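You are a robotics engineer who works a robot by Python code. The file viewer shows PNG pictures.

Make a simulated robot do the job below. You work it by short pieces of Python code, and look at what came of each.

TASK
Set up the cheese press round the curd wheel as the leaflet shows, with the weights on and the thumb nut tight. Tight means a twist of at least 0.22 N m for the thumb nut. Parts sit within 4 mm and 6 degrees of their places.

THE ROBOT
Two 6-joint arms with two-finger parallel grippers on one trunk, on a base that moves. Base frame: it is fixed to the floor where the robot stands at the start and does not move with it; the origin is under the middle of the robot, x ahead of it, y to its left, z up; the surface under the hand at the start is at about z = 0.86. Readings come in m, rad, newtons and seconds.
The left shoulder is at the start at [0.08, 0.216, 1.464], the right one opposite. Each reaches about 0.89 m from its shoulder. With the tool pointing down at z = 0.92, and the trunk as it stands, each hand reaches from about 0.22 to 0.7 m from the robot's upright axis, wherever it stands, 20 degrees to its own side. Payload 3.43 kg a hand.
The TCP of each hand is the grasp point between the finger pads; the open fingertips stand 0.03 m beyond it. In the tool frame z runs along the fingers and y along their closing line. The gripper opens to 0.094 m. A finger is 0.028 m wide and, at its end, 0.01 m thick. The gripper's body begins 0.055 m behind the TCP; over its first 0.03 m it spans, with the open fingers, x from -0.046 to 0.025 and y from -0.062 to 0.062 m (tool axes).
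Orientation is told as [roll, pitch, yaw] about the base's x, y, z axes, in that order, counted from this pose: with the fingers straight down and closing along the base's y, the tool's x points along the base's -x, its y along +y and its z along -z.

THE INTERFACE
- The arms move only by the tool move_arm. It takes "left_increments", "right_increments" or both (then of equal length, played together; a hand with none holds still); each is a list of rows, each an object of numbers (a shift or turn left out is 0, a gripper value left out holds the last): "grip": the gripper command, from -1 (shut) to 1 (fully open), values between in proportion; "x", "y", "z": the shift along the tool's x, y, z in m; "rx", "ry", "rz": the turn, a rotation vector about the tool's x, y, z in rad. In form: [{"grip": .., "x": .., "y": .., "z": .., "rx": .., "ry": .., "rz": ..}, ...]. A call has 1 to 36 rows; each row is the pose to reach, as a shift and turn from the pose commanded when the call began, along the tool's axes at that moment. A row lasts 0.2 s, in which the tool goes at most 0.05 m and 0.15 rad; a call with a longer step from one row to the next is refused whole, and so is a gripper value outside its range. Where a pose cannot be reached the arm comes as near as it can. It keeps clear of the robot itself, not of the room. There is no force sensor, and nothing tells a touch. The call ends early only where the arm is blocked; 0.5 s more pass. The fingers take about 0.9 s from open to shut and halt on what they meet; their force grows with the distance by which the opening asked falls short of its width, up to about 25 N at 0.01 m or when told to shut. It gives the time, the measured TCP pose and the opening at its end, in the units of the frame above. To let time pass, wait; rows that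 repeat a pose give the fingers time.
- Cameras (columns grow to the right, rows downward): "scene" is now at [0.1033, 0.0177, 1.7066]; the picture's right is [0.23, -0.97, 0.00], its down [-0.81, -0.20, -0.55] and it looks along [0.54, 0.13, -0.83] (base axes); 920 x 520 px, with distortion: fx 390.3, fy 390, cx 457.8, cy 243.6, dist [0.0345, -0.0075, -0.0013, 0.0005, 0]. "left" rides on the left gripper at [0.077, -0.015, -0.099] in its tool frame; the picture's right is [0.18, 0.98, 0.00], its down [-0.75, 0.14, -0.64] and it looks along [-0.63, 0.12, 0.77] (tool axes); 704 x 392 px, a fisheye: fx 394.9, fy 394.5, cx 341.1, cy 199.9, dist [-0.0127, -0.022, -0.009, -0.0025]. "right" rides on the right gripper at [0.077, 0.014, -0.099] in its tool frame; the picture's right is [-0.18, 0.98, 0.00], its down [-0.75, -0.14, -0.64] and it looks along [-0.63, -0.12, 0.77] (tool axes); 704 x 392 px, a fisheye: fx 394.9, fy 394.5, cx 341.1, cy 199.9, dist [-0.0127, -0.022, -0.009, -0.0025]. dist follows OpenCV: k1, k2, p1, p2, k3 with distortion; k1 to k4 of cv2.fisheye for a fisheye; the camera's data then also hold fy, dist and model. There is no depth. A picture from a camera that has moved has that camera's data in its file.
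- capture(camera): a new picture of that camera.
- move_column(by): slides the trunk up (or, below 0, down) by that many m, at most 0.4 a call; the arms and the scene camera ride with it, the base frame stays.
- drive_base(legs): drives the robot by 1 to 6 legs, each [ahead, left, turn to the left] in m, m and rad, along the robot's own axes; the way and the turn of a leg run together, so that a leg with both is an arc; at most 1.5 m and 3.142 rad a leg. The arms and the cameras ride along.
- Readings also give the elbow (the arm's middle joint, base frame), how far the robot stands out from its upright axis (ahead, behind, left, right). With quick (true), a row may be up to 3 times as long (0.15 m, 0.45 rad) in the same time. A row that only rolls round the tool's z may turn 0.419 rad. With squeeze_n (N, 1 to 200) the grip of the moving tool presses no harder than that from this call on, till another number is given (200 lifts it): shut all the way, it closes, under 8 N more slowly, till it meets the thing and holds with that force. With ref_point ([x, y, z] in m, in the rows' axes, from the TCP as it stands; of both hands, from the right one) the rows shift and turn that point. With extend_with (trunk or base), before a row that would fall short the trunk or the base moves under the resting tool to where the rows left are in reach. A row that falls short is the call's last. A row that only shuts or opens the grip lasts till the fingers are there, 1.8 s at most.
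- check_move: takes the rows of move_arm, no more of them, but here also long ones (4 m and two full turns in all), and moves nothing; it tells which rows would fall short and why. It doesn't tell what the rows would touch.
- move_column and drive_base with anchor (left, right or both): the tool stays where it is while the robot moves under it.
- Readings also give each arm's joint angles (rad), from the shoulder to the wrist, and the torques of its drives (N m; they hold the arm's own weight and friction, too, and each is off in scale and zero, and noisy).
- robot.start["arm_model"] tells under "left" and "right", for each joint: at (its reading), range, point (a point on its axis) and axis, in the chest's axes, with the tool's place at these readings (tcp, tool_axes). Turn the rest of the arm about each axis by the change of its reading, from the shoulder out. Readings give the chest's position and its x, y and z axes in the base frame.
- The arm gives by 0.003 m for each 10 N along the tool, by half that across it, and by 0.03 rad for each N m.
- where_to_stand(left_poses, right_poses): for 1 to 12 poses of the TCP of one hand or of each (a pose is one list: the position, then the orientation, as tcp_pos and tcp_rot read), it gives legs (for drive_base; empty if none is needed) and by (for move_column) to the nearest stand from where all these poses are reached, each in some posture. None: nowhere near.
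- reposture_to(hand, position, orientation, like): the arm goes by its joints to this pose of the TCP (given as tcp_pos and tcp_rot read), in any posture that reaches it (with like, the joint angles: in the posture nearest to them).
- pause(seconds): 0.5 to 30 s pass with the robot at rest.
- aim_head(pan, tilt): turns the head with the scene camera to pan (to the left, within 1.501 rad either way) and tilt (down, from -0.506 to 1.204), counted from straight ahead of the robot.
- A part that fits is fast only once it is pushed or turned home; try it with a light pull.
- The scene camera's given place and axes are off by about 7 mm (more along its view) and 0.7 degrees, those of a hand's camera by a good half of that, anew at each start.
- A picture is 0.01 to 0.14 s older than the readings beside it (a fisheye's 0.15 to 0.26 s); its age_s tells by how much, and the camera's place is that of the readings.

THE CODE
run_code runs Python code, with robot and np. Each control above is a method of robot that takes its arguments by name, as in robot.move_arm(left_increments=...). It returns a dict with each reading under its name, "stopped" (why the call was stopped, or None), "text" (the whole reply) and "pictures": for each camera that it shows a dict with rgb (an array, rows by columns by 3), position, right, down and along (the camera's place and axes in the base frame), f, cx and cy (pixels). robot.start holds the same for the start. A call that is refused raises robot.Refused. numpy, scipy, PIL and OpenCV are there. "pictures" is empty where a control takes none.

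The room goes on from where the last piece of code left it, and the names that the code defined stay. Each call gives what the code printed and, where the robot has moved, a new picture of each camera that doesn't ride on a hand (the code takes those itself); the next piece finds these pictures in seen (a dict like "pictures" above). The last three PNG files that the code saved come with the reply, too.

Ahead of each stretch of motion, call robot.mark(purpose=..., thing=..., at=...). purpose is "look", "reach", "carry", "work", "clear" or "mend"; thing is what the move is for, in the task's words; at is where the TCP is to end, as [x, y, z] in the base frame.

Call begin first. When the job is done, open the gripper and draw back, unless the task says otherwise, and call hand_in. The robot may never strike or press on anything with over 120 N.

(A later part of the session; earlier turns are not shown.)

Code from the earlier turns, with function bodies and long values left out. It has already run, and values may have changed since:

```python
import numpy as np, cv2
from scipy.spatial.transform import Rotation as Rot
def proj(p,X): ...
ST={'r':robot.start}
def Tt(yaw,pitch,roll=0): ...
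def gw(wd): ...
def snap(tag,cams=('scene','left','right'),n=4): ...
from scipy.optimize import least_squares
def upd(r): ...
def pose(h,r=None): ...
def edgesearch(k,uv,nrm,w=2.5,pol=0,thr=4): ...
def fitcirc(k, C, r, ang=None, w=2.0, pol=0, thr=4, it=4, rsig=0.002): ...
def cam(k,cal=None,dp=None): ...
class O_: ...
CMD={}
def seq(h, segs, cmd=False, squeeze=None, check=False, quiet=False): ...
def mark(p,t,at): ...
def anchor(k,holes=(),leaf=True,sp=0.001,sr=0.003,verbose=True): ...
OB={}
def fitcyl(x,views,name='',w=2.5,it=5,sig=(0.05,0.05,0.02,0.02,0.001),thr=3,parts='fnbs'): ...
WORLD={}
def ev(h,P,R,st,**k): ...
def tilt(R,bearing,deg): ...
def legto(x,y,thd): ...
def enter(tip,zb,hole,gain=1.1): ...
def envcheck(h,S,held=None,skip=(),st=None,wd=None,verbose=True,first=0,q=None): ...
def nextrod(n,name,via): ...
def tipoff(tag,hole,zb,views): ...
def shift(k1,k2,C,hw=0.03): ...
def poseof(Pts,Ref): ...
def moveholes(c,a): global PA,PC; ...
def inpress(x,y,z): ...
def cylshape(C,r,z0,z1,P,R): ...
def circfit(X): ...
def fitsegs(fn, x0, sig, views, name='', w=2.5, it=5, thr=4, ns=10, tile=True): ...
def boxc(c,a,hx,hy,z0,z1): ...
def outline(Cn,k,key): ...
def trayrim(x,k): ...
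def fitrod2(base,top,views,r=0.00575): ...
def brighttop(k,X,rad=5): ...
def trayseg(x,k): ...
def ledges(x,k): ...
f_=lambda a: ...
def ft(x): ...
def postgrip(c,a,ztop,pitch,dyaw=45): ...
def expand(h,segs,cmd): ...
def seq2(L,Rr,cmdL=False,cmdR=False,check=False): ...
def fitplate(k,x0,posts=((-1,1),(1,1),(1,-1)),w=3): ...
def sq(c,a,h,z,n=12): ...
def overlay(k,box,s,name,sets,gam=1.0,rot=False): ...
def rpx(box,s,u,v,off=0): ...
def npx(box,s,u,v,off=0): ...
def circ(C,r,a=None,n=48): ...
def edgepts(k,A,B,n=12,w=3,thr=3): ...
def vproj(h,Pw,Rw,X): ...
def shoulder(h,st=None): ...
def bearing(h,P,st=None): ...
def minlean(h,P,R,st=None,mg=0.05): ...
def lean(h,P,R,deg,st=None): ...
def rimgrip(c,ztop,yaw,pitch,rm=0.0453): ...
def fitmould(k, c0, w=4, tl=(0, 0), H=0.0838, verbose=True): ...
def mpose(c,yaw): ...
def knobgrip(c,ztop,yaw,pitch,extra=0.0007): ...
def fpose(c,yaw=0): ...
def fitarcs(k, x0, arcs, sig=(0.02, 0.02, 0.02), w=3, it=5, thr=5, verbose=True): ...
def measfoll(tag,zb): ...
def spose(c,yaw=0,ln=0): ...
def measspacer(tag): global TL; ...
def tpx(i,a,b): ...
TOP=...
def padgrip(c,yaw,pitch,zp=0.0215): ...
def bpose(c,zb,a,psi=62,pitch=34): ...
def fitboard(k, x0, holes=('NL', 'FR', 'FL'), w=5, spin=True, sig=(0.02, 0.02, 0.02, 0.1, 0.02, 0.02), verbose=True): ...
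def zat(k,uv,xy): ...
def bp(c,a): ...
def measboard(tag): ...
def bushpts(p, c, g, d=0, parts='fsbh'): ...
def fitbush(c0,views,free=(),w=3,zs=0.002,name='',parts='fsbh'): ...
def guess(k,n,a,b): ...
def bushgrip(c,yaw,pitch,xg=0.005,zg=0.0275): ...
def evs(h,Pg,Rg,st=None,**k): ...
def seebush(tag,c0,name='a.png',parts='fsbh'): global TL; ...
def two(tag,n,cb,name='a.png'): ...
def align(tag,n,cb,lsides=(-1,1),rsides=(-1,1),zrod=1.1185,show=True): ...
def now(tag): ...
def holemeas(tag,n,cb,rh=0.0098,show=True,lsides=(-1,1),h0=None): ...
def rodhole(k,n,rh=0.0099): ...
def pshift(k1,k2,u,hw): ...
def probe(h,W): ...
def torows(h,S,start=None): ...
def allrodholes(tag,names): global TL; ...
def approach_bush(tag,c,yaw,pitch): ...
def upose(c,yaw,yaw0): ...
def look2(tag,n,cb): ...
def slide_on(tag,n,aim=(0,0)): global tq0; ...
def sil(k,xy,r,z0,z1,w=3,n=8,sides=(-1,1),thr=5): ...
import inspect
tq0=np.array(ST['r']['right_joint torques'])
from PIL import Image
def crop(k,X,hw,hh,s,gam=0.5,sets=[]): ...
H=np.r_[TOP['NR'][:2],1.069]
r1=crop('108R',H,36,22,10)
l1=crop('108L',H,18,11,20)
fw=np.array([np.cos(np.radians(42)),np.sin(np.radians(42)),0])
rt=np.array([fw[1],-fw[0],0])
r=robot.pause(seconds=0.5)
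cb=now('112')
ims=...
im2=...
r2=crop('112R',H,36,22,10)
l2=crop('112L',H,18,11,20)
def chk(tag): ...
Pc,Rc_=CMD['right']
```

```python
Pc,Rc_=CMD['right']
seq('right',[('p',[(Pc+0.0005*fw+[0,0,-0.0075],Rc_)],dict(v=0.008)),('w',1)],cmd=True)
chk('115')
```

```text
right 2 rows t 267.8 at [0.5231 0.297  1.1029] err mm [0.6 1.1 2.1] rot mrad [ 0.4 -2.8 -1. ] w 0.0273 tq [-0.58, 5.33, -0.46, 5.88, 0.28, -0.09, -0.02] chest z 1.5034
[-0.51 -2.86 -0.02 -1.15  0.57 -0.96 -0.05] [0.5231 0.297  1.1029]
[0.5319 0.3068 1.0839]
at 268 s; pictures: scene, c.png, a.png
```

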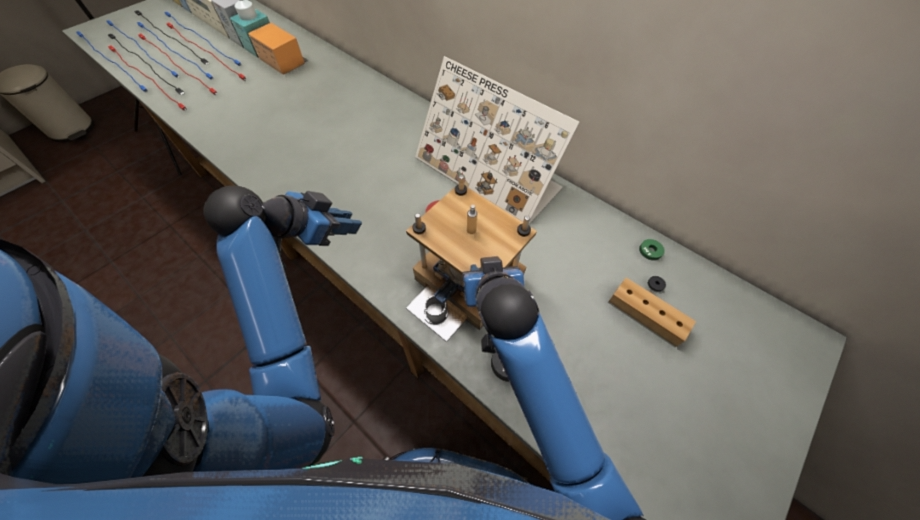

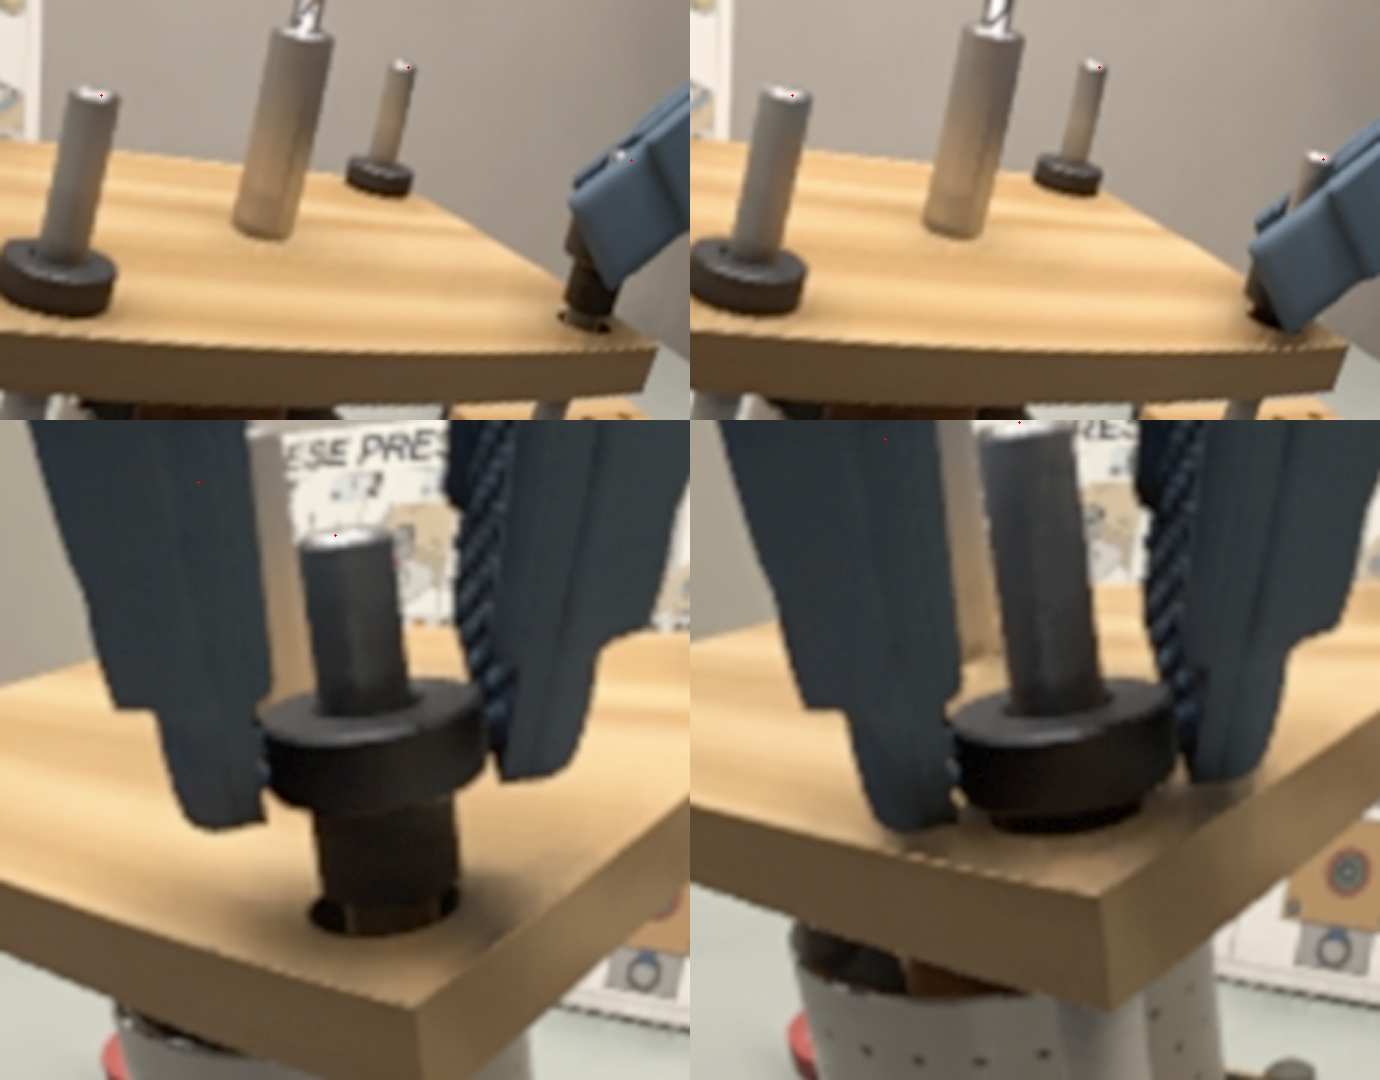

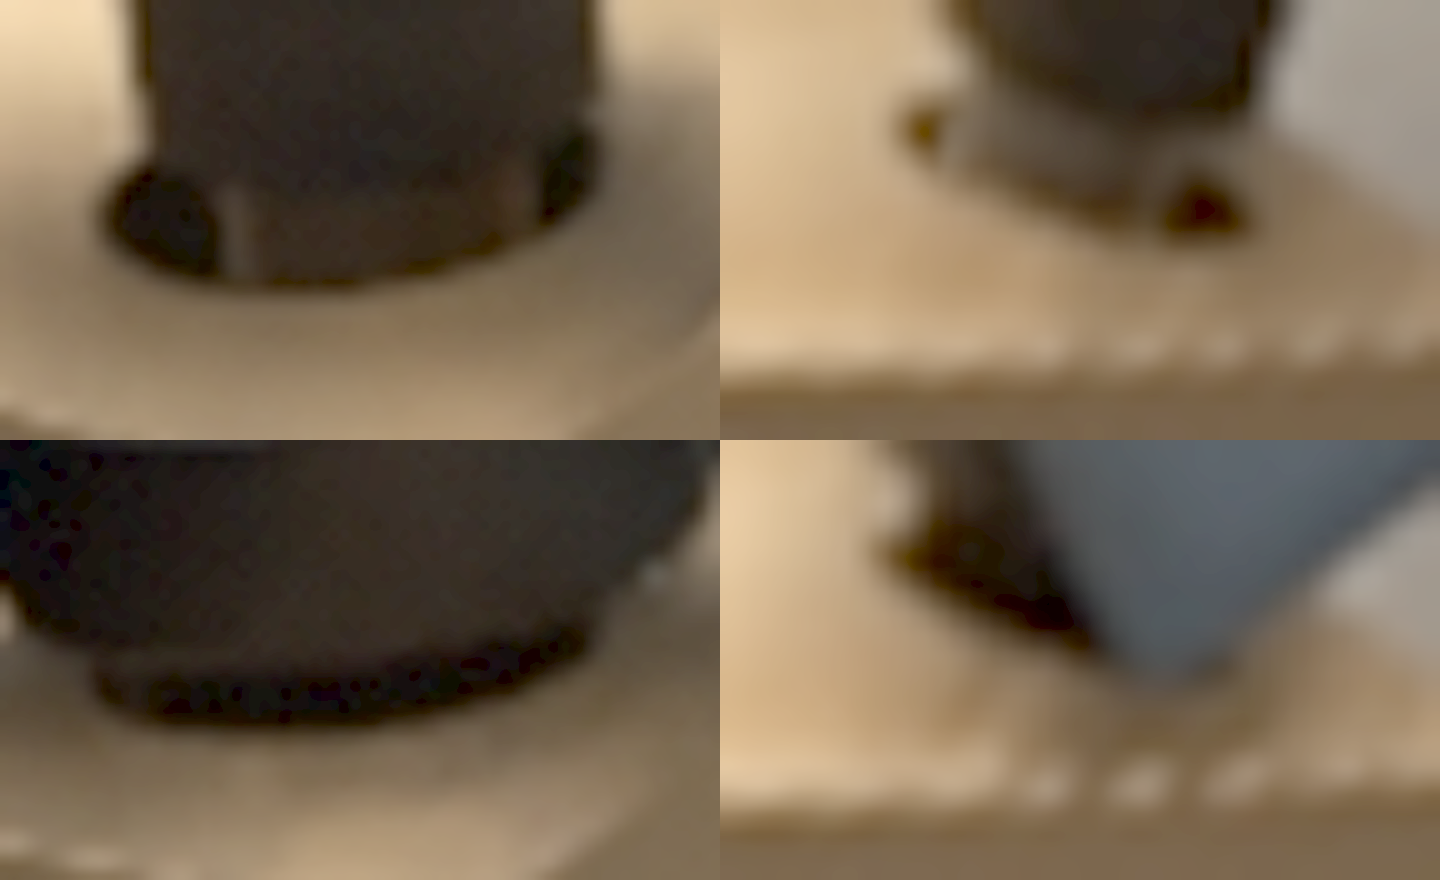

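```python
mark('clear','bush',[0.515,0.288,1.125])
Pc,Rc_=CMD['right']
seq('right',[('g',gw(0.042)),('p',[(Pc-0.008*fw+[0,0,0.02],Rc_)],dict(v=0.06)),('w',1)],cmd=True)
chk('116')
print(WORLD.keys()); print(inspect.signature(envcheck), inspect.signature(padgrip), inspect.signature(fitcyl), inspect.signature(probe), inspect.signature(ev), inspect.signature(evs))
print({k:v for k,v in OB.items()})
```

```text
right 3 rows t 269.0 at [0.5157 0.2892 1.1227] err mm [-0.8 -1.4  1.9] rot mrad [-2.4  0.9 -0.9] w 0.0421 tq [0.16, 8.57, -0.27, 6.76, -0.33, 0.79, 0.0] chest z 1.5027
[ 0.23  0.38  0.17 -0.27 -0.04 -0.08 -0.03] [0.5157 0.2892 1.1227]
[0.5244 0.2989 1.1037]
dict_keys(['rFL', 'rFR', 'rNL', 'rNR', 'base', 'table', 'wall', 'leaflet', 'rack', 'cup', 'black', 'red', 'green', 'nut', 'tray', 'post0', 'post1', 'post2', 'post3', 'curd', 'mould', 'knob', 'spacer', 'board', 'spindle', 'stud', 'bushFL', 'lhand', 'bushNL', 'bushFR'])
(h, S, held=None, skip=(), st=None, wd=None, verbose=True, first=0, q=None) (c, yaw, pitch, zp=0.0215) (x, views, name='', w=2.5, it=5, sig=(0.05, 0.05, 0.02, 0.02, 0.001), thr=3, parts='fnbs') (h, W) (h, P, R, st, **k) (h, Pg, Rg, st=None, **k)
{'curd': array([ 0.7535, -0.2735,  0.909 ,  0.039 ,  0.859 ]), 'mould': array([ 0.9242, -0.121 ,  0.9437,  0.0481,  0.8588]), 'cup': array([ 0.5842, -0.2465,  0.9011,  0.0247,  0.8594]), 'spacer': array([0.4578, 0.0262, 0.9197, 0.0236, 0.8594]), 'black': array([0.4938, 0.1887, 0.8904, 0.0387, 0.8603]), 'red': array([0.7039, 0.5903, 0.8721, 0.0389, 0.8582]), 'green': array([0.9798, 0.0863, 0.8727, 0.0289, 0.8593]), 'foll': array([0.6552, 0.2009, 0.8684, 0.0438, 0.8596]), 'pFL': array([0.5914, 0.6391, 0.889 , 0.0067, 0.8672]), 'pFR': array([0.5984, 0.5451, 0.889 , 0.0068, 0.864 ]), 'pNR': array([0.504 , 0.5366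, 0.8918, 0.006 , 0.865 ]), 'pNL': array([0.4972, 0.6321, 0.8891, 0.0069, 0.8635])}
at 269 s; pictures: scene, c.png, a.png
```

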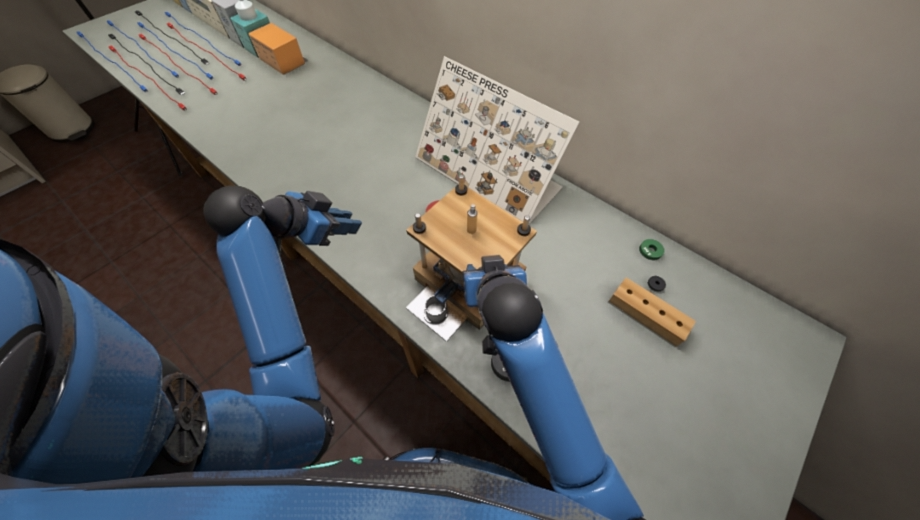

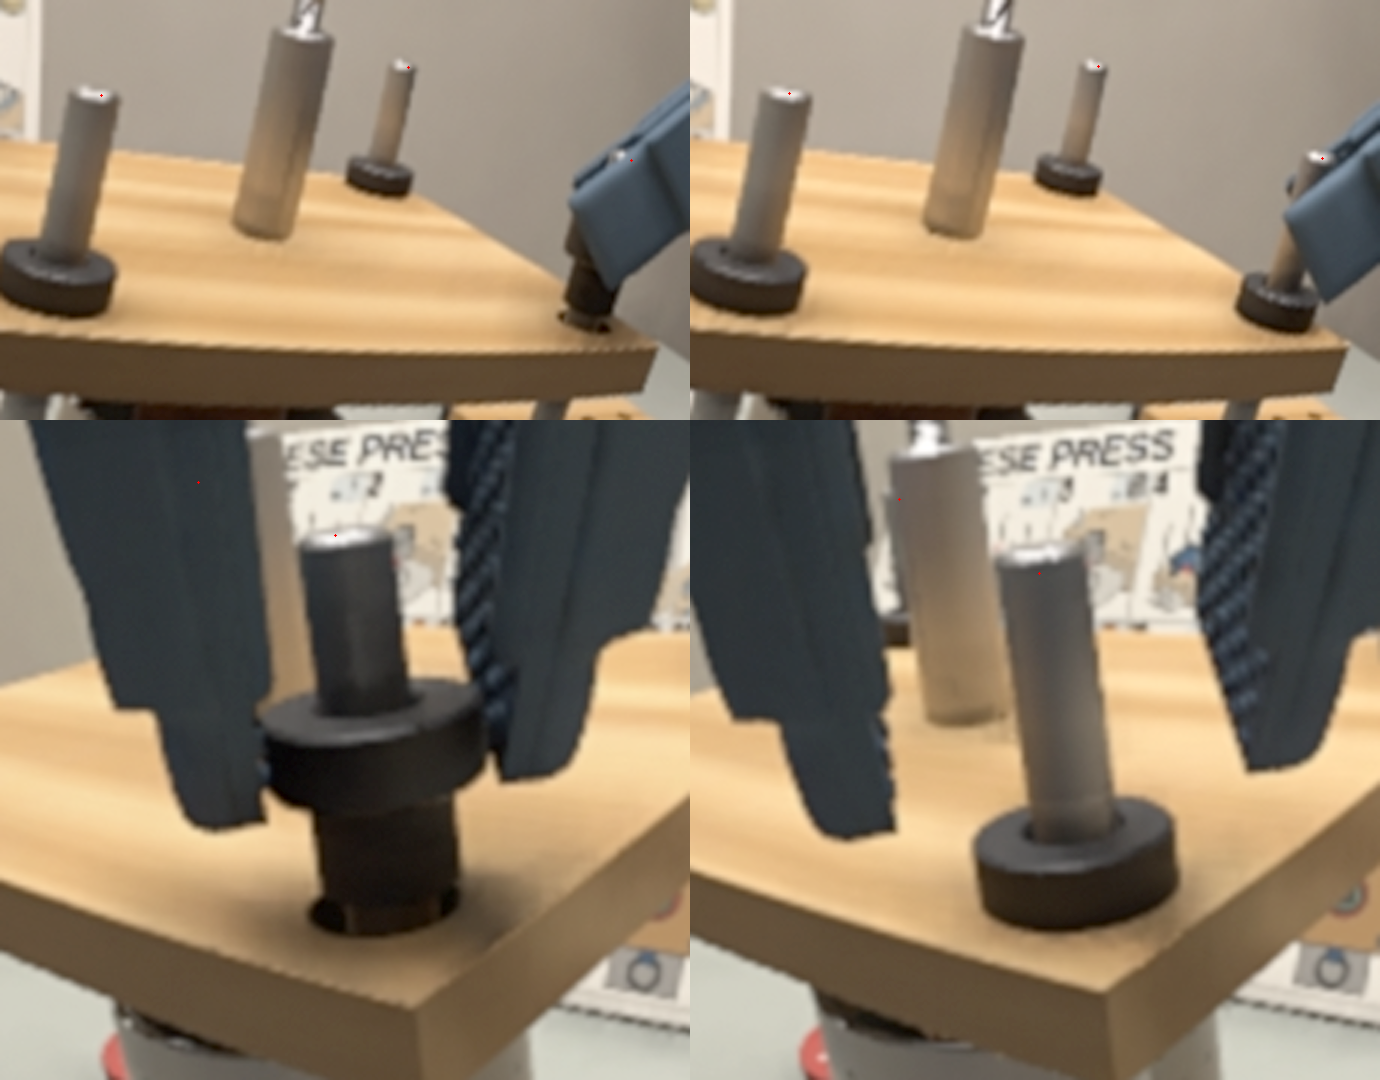

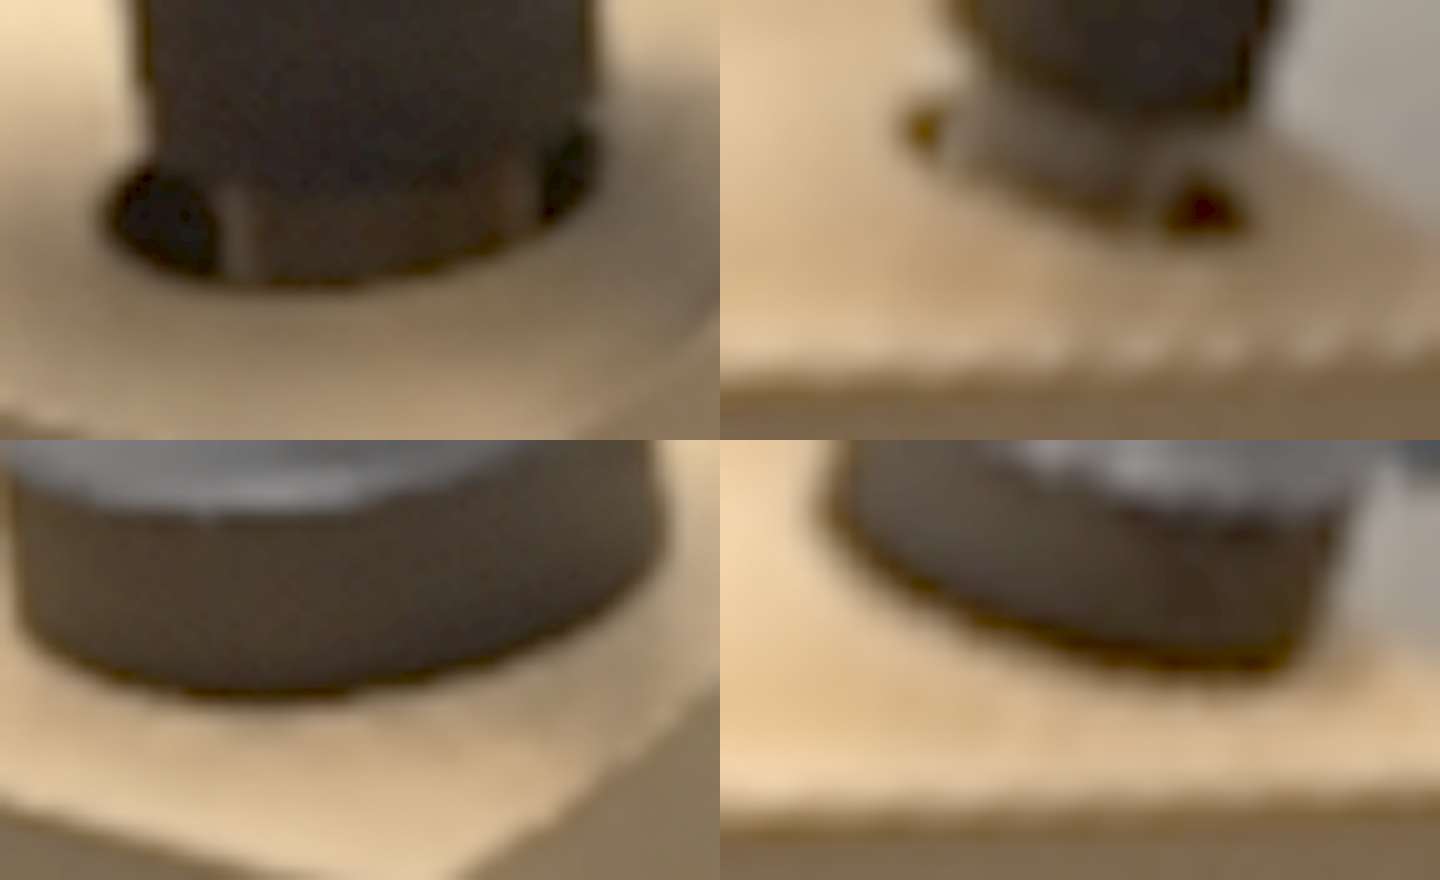

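```python
WORLD['bushNR']=('c',(0.5330,0.3072,1.079,0.014,1.069))
SPC=np.array([0.5992,0.3934])
cB=np.array([0.4938,0.1887,0.8765])
for pitch in (15,20,25,30,35,40):
  for yaw in (20,35,50,65):
    Pg,Rg=padgrip(cB,yaw,pitch,0.018)
    s1=evs('right',Pg,Rg,wd=0.094,skip=('black',))
    P2,R2=padgrip(np.r_[SPC,1.0695+0.017],yaw,pitch,0.018)
    s2=evs('right',P2,R2,wd=0.094,skip=('black','spindle'))
    s3=evs('right',P2+[0,0,0.10],R2,wd=0.094,skip=('black','spindle'))
    print(pitch,yaw,'|',s1,'|',s2,'|',s3)
```

```text
15 20 | 0.65/70(J2 -0.12,y36,J4 1.66) | 0.26/1(J2 0.58,y36,J4 1.36)board:fing/held | 0.01/47(J2 0.69,y36,J4 1.50)
15 35 | 0.70/79(J2 -0.15,y34,J4 1.69) | 0.28/1(J2 0.56,y34,J4 1.41)board:fing/held | 0.03/47(J2 0.67,y34,J4 1.54)
15 50 | 0.73/81(J2 -0.16,y31,J4 1.70) | 0.29/1(J2 0.54,y33,J4 1.43)board:fing/held | 0.04/47(J2 0.66,y33,J4 1.57)
15 65 | 0.73/81(J2 -0.16,y28,J4 1.70) | 0.29/1(J2 0.54,y31,J4 1.43)board:fing/held | 0.04/47(J2 0.66,y31,J4 1.57)
20 20 | 0.72/73(J2 -0.16,y39,J4 1.67) | 0.31/1(J2 0.54,y37,J4 1.42)board:fing/held | 0.06/47(J2 0.65,y37,J4 1.56)
20 35 | 0.79/77(J2 -0.19,y36,J4 1.71) | 0.34/1(J2 0.51,y35,J4 1.47)board:fing/held | 0.09/47(J2 0.62,y35,J4 1.61)
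20 50 | 0.84/77(J2 -0.21,y32,J4 1.72) | 0.36/1(J2 0.49,y33,J4 1.51)board:fing/held | 0.10/47(J2 0.60,y33,J4 1.64)
20 65 | 0.84/77(J2 -0.21,y28,J4 1.72) | 0.36/1(J2 0.48,y31,J4 1.51)board:fing/held | 0.10/47(J2 0.60,y31,J4 1.65)
25 20 | 0.79/73(J2 -0.18,y42,J4 1.68) | 0.36/0(J2 0.50,y39,J4 1.46)board:fing/held | 0.12/46(J2 0.61,y39,J4 1.61)
25 35 | 0.85/73(J2 -0.23,y38,J4 1.72) | 0.41/0(J2 0.46,y36,J4 1.53)board:fing/held | 0.15/46(J2 0.57,y36,J4 1.68)
25 50 | 0.83/73(J2 -0.25,y33,J4 1.74) | 0.43/0(J2 0.43,y34,J4 1.57)board:fing/held | 0.17/46(J2 0.55,y34,J4 1.71)
25 65 | 0.83/73(J2 -0.25,y27,J4 1.74) | 0.44/0(J2 0.43,y31,J4 1.57)board:fing/held | 0.17/46(J2 0.55,y31,J4 1.72)
30 20 | 0.84/68(J2 -0.21,y44,J4 1.67) | 0.42/0(J2 0.46,y40,J4 1.50)board:fing/held | 0.18/46(J2 0.57,y40,J4 1.65)
30 35 | 0.85/67(J2 -0.26,y40,J4 1.72) | 0.48/0(J2 0.41,y37,J4 1.58)board:fing/held | 0.22/46(J2 0.52,y37,J4 1.73)
30 50 | 0.83/66(J2 -0.29,y33,J4 1.74) | 0.52/0(J2 0.38,y34,J4 1.62)board:fing/held | 0.25/46(J2 0.50,y34,J4 1.77)
30 65 | 0.83/66(J2 -0.29,y27,J4 1.74) | 0.52/0(J2 0.38,y31,J4 1.63)board:fing/held | 0.25/46(J2 0.50,y31,J4 1.78)
35 20 | 0.89/62(J2 -0.23,y47,J4 1.65) | 0.48/0(J2 0.42,y41,J4 1.53)board:fing/held | 0.24/46(J2 0.53,y41,J4 1.69)
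35 35 | 0.86/57(J2 -0.29,y42,J4 1.71) | 0.56/0(J2 0.36,y38,J4 1.62)board:fing/held | 0.30/46(J2 0.48,y38,J4 1.78)
35 50 | 0.83/55(J2 -0.33,y34,J4 1.73) | 0.61/0(J2 0.33,y35,J4 1.67)board:fing/held | 0.33/45(J2 0.45,y35,J4 1.83)
35 65 | 0.83/55(J2 -0.33,y26,J4 1.73) | 0.62/0(J2 0.32,y30,J4 1.67)board:fing/held | 0.34/45(J2 0.44,y30,J4 1.83)
40 20 | 0.91/54(J2 -0.24,y50,J4 1.63) | 0.55/0(J2 0.38,y43,J4 1.54)board:fing/held | 0.31/45(J2 0.49,y43,J4 1.71)
40 35 | 0.84/46(J2 -0.31,y44,J4 1.68) | 0.65/0(J2 0.32,y39,J4 1.64)board:fing/held | 0.38/45(J2 0.43,y39,J4 1.81)
40 50 | 0.80/43(J2 -0.36,y35,J4 1.71) | 0.71/0(J2 0.28,y35,J4 1.70)board:fing/held | 0.43/45(J2 0.40,y35,J4 1.87)
40 65 | 0.80/43(J2 -0.36,y25,J4 1.71) | 0.72/0(J2 0.27,y30,J4 1.71)board:fing/held | 0.43/45(J2 0.39,y30,J4 1.88)
at 269 s; pictures: none, as the robot has not moved
```

```python
cB=np.array([0.4938,0.1887,0.8595+0.020])
PgB,RgB=padgrip(cB,42,25,0.0215)
Pc,Rc_=CMD['right']
P1=Pc-0.045*fw+[0,0,0.008]
P2=np.array([0.462,0.195,1.07])
Ph=PgB-RgB[:,2]*0.03+[0,0,0.035]
segsB=[('p',[(P1,Rc_,gw(0.05)),(P2,Tt(45,35),0.8),(Ph,RgB,1.0)],dict(v=0.2,wv=0.6,blend=0.04))]
S=seq('right',segsB,cmd=True,check=True)
print(type(S), len(S) if S is not None else None)
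```

```text
3 rows: every row is in reach
<class 'list'> 3
at 269 s; pictures: scene
```

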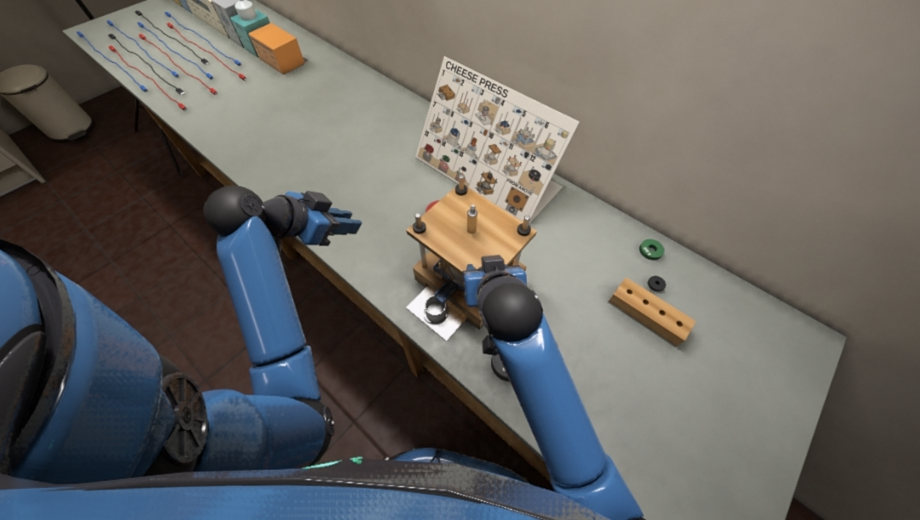

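```python
segsB=[('p',[(P1,Rc_,gw(0.05)),(P2,Tt(45,35),0.8),(Ph,RgB,1.0)],dict(v=0.035,wv=0.11,blend=0.04)),('w',1)]
S=seq('right',segsB,cmd=True,check=True)
envcheck('right',S)
for p,r,g in S: print(np.round(p,3),round(g,2))
```

```text
10 rows: every row is in reach
clearance 15 40 48 59 72 87 75 51 40 40 min 15.4 ('rNR:fing/held', 0)
[0.504 0.279 1.124] -0.04
[0.485 0.257 1.121] 0.13
[0.474 0.233 1.104] 0.37
[0.468 0.212 1.083] 0.61
[0.466 0.196 1.058] 0.79
[0.468 0.187 1.028] 0.88
[0.472 0.181 0.999] 0.93
[0.476 0.176 0.973] 0.98
[0.478 0.174 0.961] 1.0
[0.478 0.174 0.961] 1.0
at 269 s; pictures: scene
```

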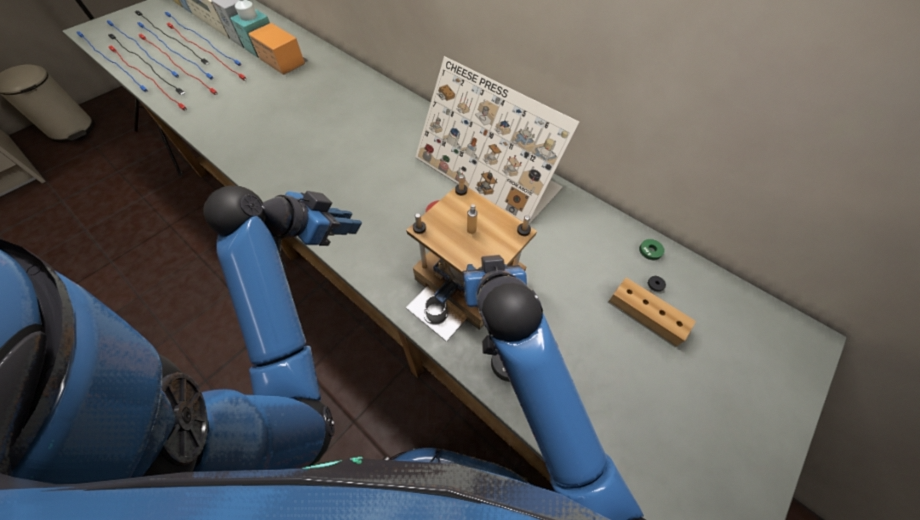

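```python
mark('reach','1000 g weight',PgB)
seq('right',segsB,cmd=True,squeeze=200)
snap('117')
x=OB['black']
a=overlay('117R',(100,0,600,392),2,'a.png',[(circ((x[0],x[1],x[2]),x[3],n=40),(255,0,0)),(circ((x[0],x[1],x[4]),x[3],n=40),(0,255,0)),(circ((x[0],x[1],x[2]),0.0108,n=20),(255,255,0))],rot=True,gam=0.7)
```

```text
right 10 rows t 271.4 at [0.4779 0.1743 0.9636] err mm [0.3 0.2 2.5] rot mrad [-5.2 -2.5  0.7] w 0.094 tq [0.41, 3.68, -0.38, 6.96, -0.18, 0.55, -0.06] chest z 1.5027
at 271 s; pictures: scene, a.png
```

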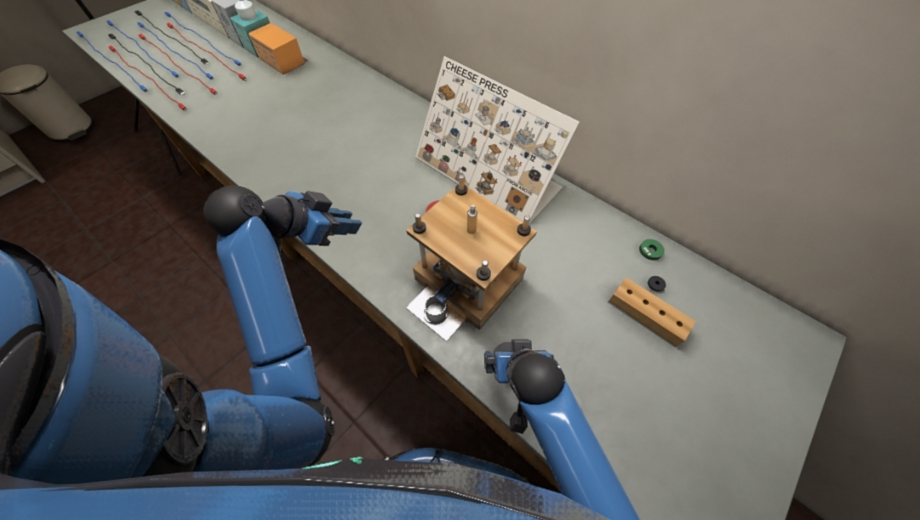

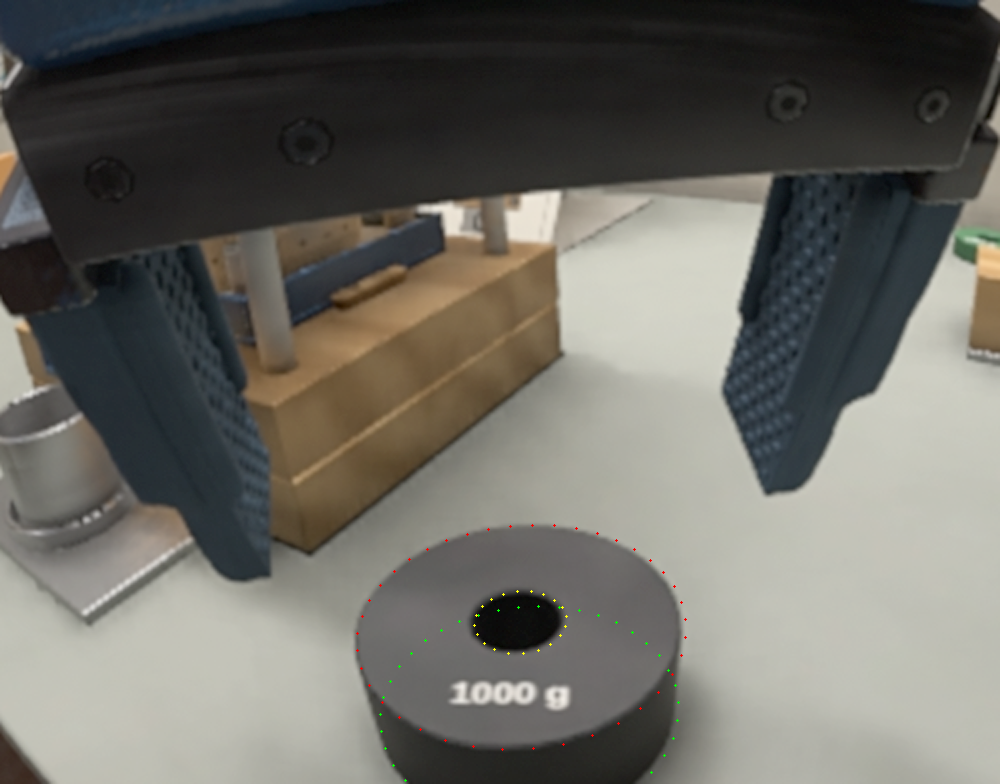

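```python
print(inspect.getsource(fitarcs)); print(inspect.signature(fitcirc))
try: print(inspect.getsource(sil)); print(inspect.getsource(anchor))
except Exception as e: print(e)
xf=fitcyl(OB['black'].copy(),['117R'],'a.png',sig=(0.05,0.05,0.0005,0.02,0.001),parts='fns')
print(xf)
```

```text
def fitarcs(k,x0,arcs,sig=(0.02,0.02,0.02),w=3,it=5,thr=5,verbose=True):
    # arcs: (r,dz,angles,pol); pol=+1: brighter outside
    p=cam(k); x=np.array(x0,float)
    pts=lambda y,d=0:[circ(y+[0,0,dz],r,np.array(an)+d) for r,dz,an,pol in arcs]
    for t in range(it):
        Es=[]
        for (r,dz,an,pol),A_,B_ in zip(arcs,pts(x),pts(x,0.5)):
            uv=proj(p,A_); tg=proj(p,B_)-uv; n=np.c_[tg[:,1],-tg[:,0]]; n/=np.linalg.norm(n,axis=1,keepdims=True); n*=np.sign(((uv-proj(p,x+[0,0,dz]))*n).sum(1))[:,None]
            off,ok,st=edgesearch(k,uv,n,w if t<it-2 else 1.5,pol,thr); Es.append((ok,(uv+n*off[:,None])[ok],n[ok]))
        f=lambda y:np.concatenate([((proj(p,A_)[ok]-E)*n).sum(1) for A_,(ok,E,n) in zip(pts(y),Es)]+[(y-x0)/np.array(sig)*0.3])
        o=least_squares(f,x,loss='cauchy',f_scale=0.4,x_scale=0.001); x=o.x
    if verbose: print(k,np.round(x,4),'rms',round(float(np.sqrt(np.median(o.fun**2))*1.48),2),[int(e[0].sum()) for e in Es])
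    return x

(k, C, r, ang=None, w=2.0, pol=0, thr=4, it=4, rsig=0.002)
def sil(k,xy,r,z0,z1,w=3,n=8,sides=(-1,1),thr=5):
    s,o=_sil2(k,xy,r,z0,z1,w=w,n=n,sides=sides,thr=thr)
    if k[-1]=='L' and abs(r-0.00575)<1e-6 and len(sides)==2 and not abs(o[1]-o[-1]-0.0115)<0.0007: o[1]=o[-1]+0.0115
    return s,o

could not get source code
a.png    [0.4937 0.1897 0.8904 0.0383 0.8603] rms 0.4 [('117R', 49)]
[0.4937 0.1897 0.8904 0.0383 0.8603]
at 271 s; pictures: none, as the robot has not moved
```

```python
OB['black']=xf
print(fitcirc('117R',np.array([xf[0],xf[1],xf[2]]),0.0105))
cB=np.array([xf[0],xf[1],0.8595+0.020])
PgB,RgB=padgrip(cB,42,25,0.0215)
# command = wanted - present reading offset
off=pose('right')[0]-CMD['right'][0]; print(off)
offR=np.array([0.0003,0.0002,0.002])
segs=[('p',[(PgB-offR+[0,0,0.025]-0.004*fw,RgB,1.0),(PgB-offR,RgB,1.0)],dict(v=0.022,wv=0.11,blend=0.015)),('w',1)]
S=seq('right',segs,cmd=True,check=True); envcheck('right',S)
seq('right',segs,cmd=True)
snap('118',('right',))
a=overlay('118R',(100,0,600,392),2,'a.png',[(circ((xf[0],xf[1],xf[2]),xf[3],n=40),(255,0,0)),(circ((xf[0],xf[1],xf[4]),xf[3],n=40),(0,255,0))],rot=True,gam=0.7)
x2=fitcyl(xf.copy(),['118R'],'',sig=(0.05,0.05,0.0005,0.0005,0.001),parts='fnbs')
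P_,R_=pose('right'); print(R_.T@(np.r_[x2[:2],0.8795]-P_))
```

```text
{'c': array([0.4936, 0.1897, 0.8904]), 'r': np.float64(0.010708934527399072), 'uv': array([341.3761,  81.1558]), 'rms': 0.21786316434531722, 'share': 1.0, 'E': array([[329.7581,  93.8618],
       [332.3175,  94.3714],
       [334.8604,  95.457 ],
       ...,
       [323.3707,  90.5604],
       [325.1949,  91.9767],
       [327.3485,  93.0935]], shape=(48, 2))}
[0.0003 0.0002 0.0025]
6 rows: every row is in reach
clearance 31 16 8 6 5 5 min 5.4 ('black:fing/held', 4)
right 6 rows t 272.8 at [0.4864 0.1829 0.9014] err mm [-0.3 -0.5  4.4] rot mrad [-5.4 -1.7  4.2] w 0.094 tq [0.38, 5.11, -0.32, 6.68, -0.1, 0.51, -0.06] chest z 1.5027
         [0.4953 0.1902 0.8906 0.0395 0.8599] rms 0.3 [('118R', 57)]
[-0.0012 -0.0005  0.0247]
at 273 s; pictures: scene, a.png
```

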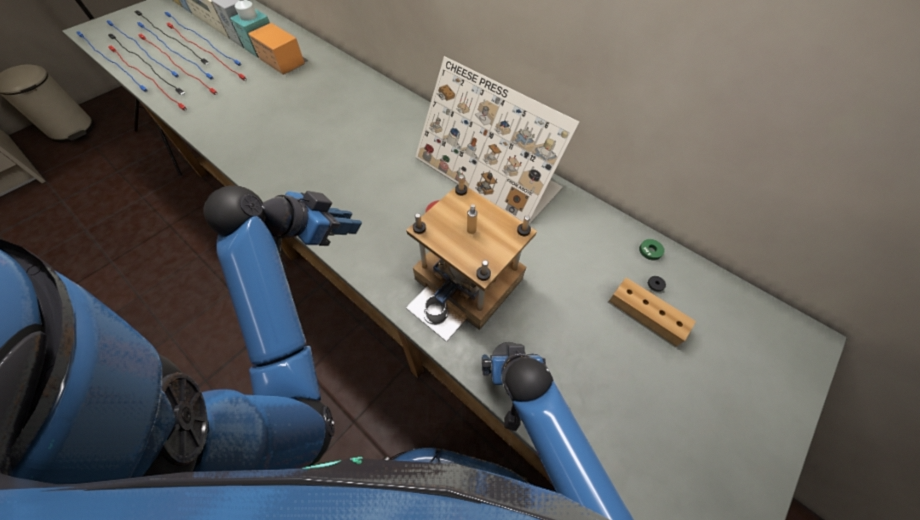

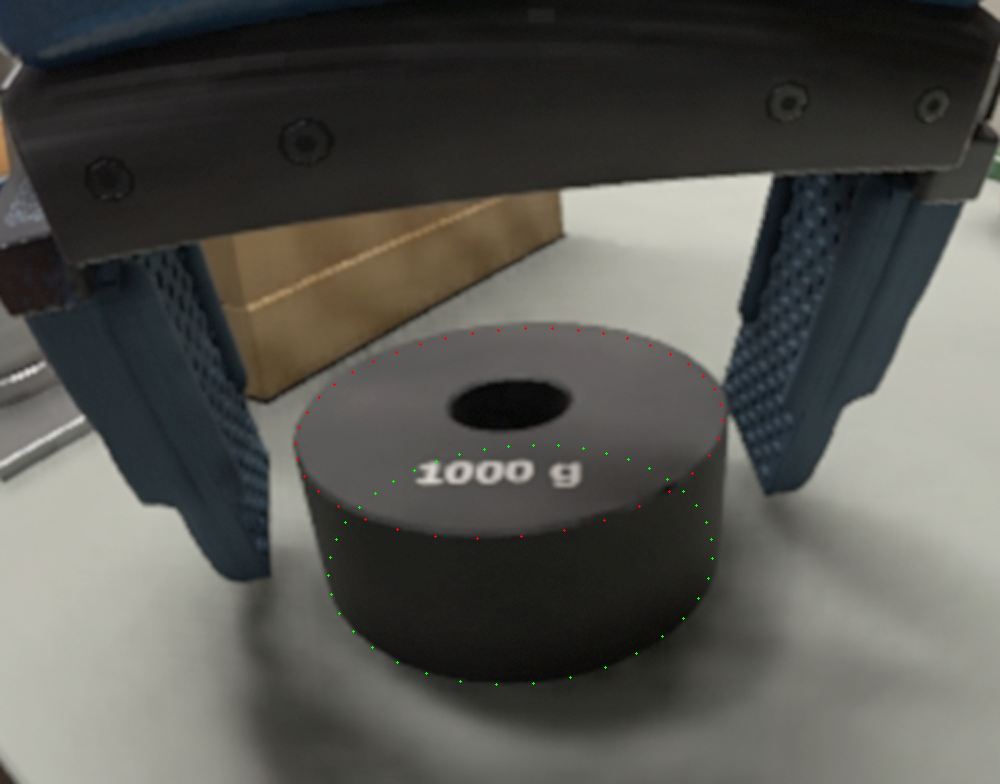

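```python
Pc,Rc_=CMD['right']
seq('right',[('p',[(Pc+[0.0005,0.0004,-0.0015],Rc_,0.9)],dict(v=0.01)),('g',-1),('w',1)],cmd=True)
tqg=np.array(ST['r']['right_joint torques'])
snap('119',('right',))
x3=fitcyl(x2.copy(),['119R'],'',sig=(0.05,0.05,0.0005,0.0005,0.001),parts='fnb')
a=overlay('119R',(100,0,600,392),2,'a.png',[(circ((x3[0],x3[1],x3[2]),x3[3],n=40),(255,0,0)),(circ((x3[0],x3[1],x3[4]),x3[3],n=40),(0,255,0))],rot=True,gam=0.7)
P_,R_=pose('right'); print(R_.T@(np.r_[x3[:2],0.8795]-P_))
b=fitcirc('119R',x3[:3],0.0107); print(b['c'],b['r'],b['rms'])
```

```text
right 3 rows t 274.1 at [0.4859 0.1824 0.897 ] err mm [-1.3 -1.4  1.5] rot mrad [-5.  -0.7  0.1] w 0.0762 tq [-0.29, 4.33, -0.29, 6.91, -0.41, 0.4, 0.04] chest z 1.5027
         [0.4919 0.1887 0.8906 0.039  0.8596] rms 0.38 [('119R', 17)]
[-0.0005  0.0008  0.0195]
[0.49   0.1864 0.8906] 0.01036184366686265 0.3726454283053051
at 274 s; pictures: scene, a.png
```

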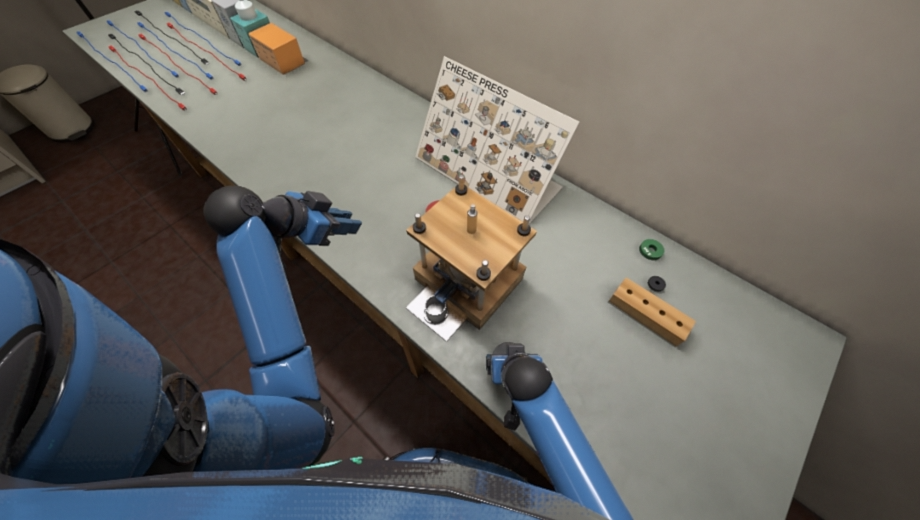

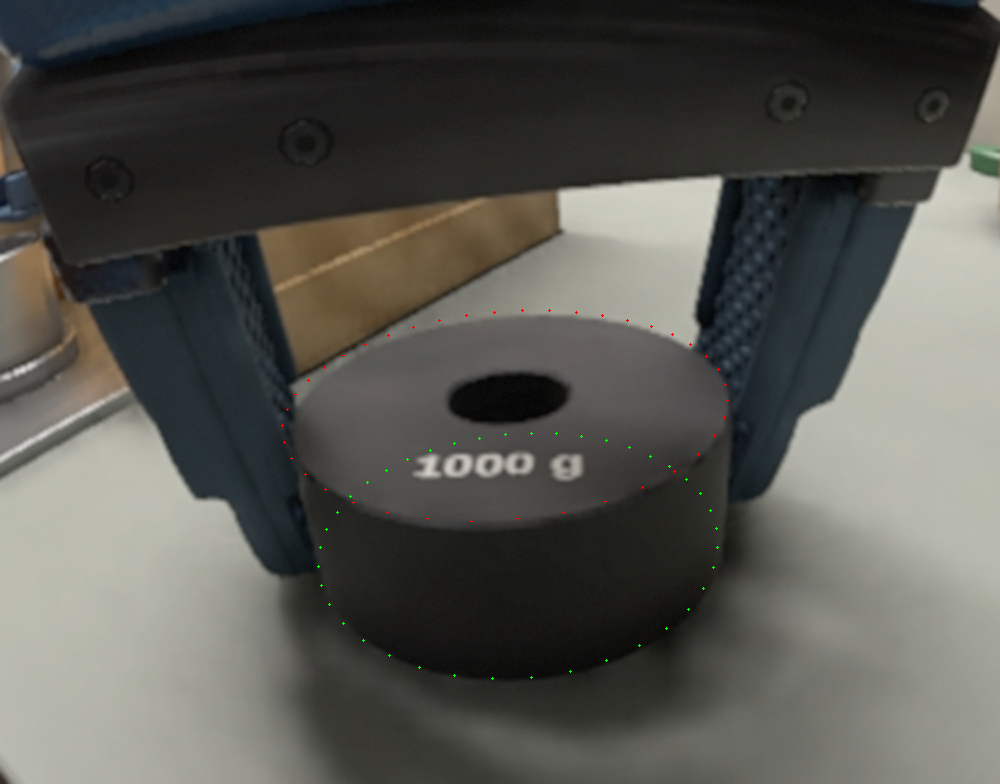

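```python
def cyl5(x,r,h,ang,dz=0,rr=None):
    # x: top centre (3) + tilt rotvec (2) in the base frame
    Rm=Rot.from_rotvec([x[3],x[4],0]).as_matrix(); a=np.radians(ang); rr=r if rr is None else rr
    return x[:3]+np.c_[rr*np.cos(a),rr*np.sin(a),np.full(len(a),dz)]@Rm.T
def fit5(views,x0,sig=(0.01,0.01,0.01,0.05,0.05),w=4,it=6,thr=4,verbose=True):
    # views: [(k,[(r,dz,angles,pol)])]
    x=np.array(x0,float)
    for t in range(it):
        Es=[]
        for k,arcs in views:
            p=cam(k)
            for r,dz,an,pol in arcs:
                an=np.array(an,float); uv=proj(p,cyl5(x,r,0,an,dz)); tg=proj(p,cyl5(x,r,0,an+0.5,dz))-uv; n=np.c_[tg[:,1],-tg[:,0]]; n/=np.linalg.norm(n,axis=1,keepdims=True)
                n*=np.sign(((uv-proj(p,cyl5(x,0,0,[0],dz)[0]))*n).sum(1))[:,None]
                off,ok,st=edgesearch(k,uv,n,w if t<it-2 else 1.5,pol,thr); Es.append((p,r,dz,an[ok],(uv+n*off[:,None])[ok],n[ok]))
        f=lambda y:np.concatenate([((proj(p,cyl5(y,r,0,an,dz))-E)*n).sum(1) for p,r,dz,an,E,n in Es if len(an)]+[(y-x0)/np.array(sig)*0.3])
        o=least_squares(f,x,loss='cauchy',f_scale=0.4,x_scale=[0.001]*3+[0.02]*2); x=o.x
    if verbose: print(np.round(x[:3],4),'tilt deg',np.round(np.degrees(x[3:]),1),'rms',round(float(np.sqrt(np.median(o.fun**2))*1.48),2),[len(e[3]) for e in Es])
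    return x
def arcsB(yaw,r,h):
    return [(r,0,yaw+np.arange(-50,51,5),1),(r,0,yaw+180+np.arange(-65,66,5),-1),(r,-h,yaw+180+np.arange(-60,61,5),1),(0.0106,0,np.arange(0,360,12),1)]
for r_ in (0.038,0.0385,0.039):
    xB=fit5([('119R',arcsB(42,r_,0.0305))],np.r_[0.4915,0.188,0.8905,0,0])
for k in ('117R','118R'):
    fit5([(k,arcsB(42,0.0385,0.0305))],np.r_[0.4937,0.1897,0.8905,0,0])
xB=fit5([('119R',arcsB(42,0.0385,0.0305))],np.r_[0.4915,0.188,0.8905,0,0])
P_,R_=pose('right'); Pc,Rc_=CMD['right']
relB=R_.T@(xB[:3]-P_); print(relB)
heldB=cylshape(xB,0.039,xB[2]-0.0305,xB[2],P_,R_)
WORLD.pop('black',None)
zb=xB[2]-0.0305
Pt=Pc+np.r_[SPC-xB[:2],1.163-zb]
segs=[('p',[(Pc+[0,0,0.02],Rc_,-1)],dict(v=0.015)),('p',[(Pc+[-0.003,-0.003,0.25],Rc_,-1),(np.r_[Pc[:2]*0.5+Pt[:2]*0.5,Pt[2]+0.006],Rc_,-1),(Pt,Rc_,-1)],dict(v=0.035,blend=0.05)),('w',2)]
S=seq('right',segs,cmd=True,check=True); envcheck('right',S,held=heldB,wd=0.077,first=1)
```

```text
[0.4906 0.1869 0.8907] tilt deg [-0.4  0.1] rms 0.4 [21, 19, 15, 24]
[0.4917 0.1878 0.8897] tilt deg [-0.2 -0.3] rms 0.34 [21, 11, 14, 27]
[0.4925 0.1886 0.8891] tilt deg [-0.3 -0.4] rms 0.33 [21, 14, 14, 25]
[0.4942 0.1902 0.8898] tilt deg [-0.6  0.1] rms 0.29 [21, 24, 6, 30]
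[0.4933 0.1888 0.8919] tilt deg [ 0.1 -0.5] rms 0.44 [20, 10, 20, 26]
[0.4917 0.1878 0.8897] tilt deg [-0.2 -0.3] rms 0.34 [21, 11, 14, 27]
[-0.0041  0.0002  0.0099]
20 rows: right hand would fall short: row 13 (row 13: joint 5 at its end (1 is at the shoulder); short by 0.012 m and 0.0 rad; another posture of the arm reaches the last pose; with extend_with the robot looks for a place from which the rows are in reach)
clearance 81 80 80 79 80 80 67 63 63 61 50 29! 34! 45! 33 13 25 33 33 33 min 12.9 ('stud:fing/held', 15)
at 274 s; pictures: scene
```

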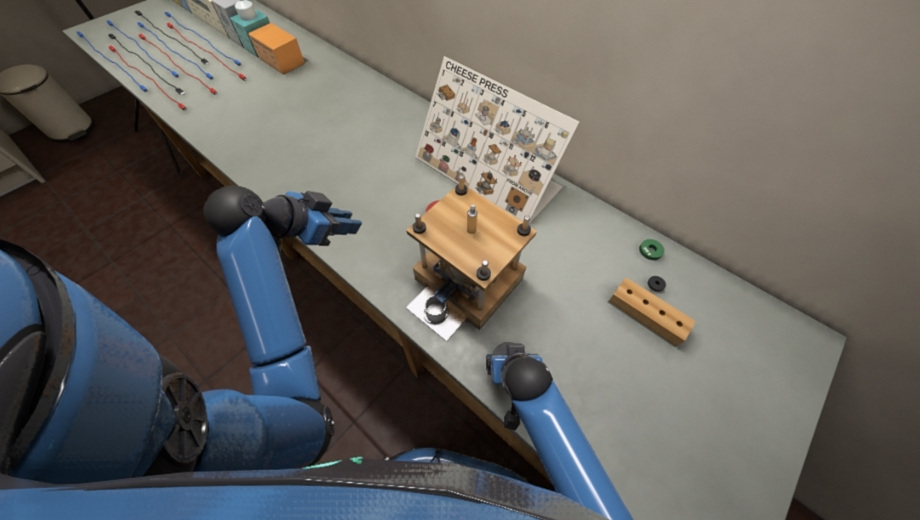

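```python
Rm_=Tt(42,31)
segs=[('p',[(Pc+[0,0,0.015],Rc_,-1)],dict(v=0.015)),('p',[(np.array([0.52,0.178,1.03]),Rc_,-1),(np.array([0.565,0.215,1.165]),Rm_,-1),(np.array([0.585,0.305,1.203]),Rm_,-1),(Pt,Rc_,-1)],dict(v=0.035,blend=0.05)),('w',2)]
S=seq('right',segs,cmd=True,check=True); envcheck('right',S,held=heldB,wd=0.077,first=1); print(Pt)
```

```text
19 rows: every row is in reach
clearance 80 81 80 78 77 76 61 46 37 42 34 30 35 33 14 25 33 33 33 min 14.5 ('stud:fing/held', 14)
[0.5947 0.3894 1.1993]
at 274 s; pictures: scene
```

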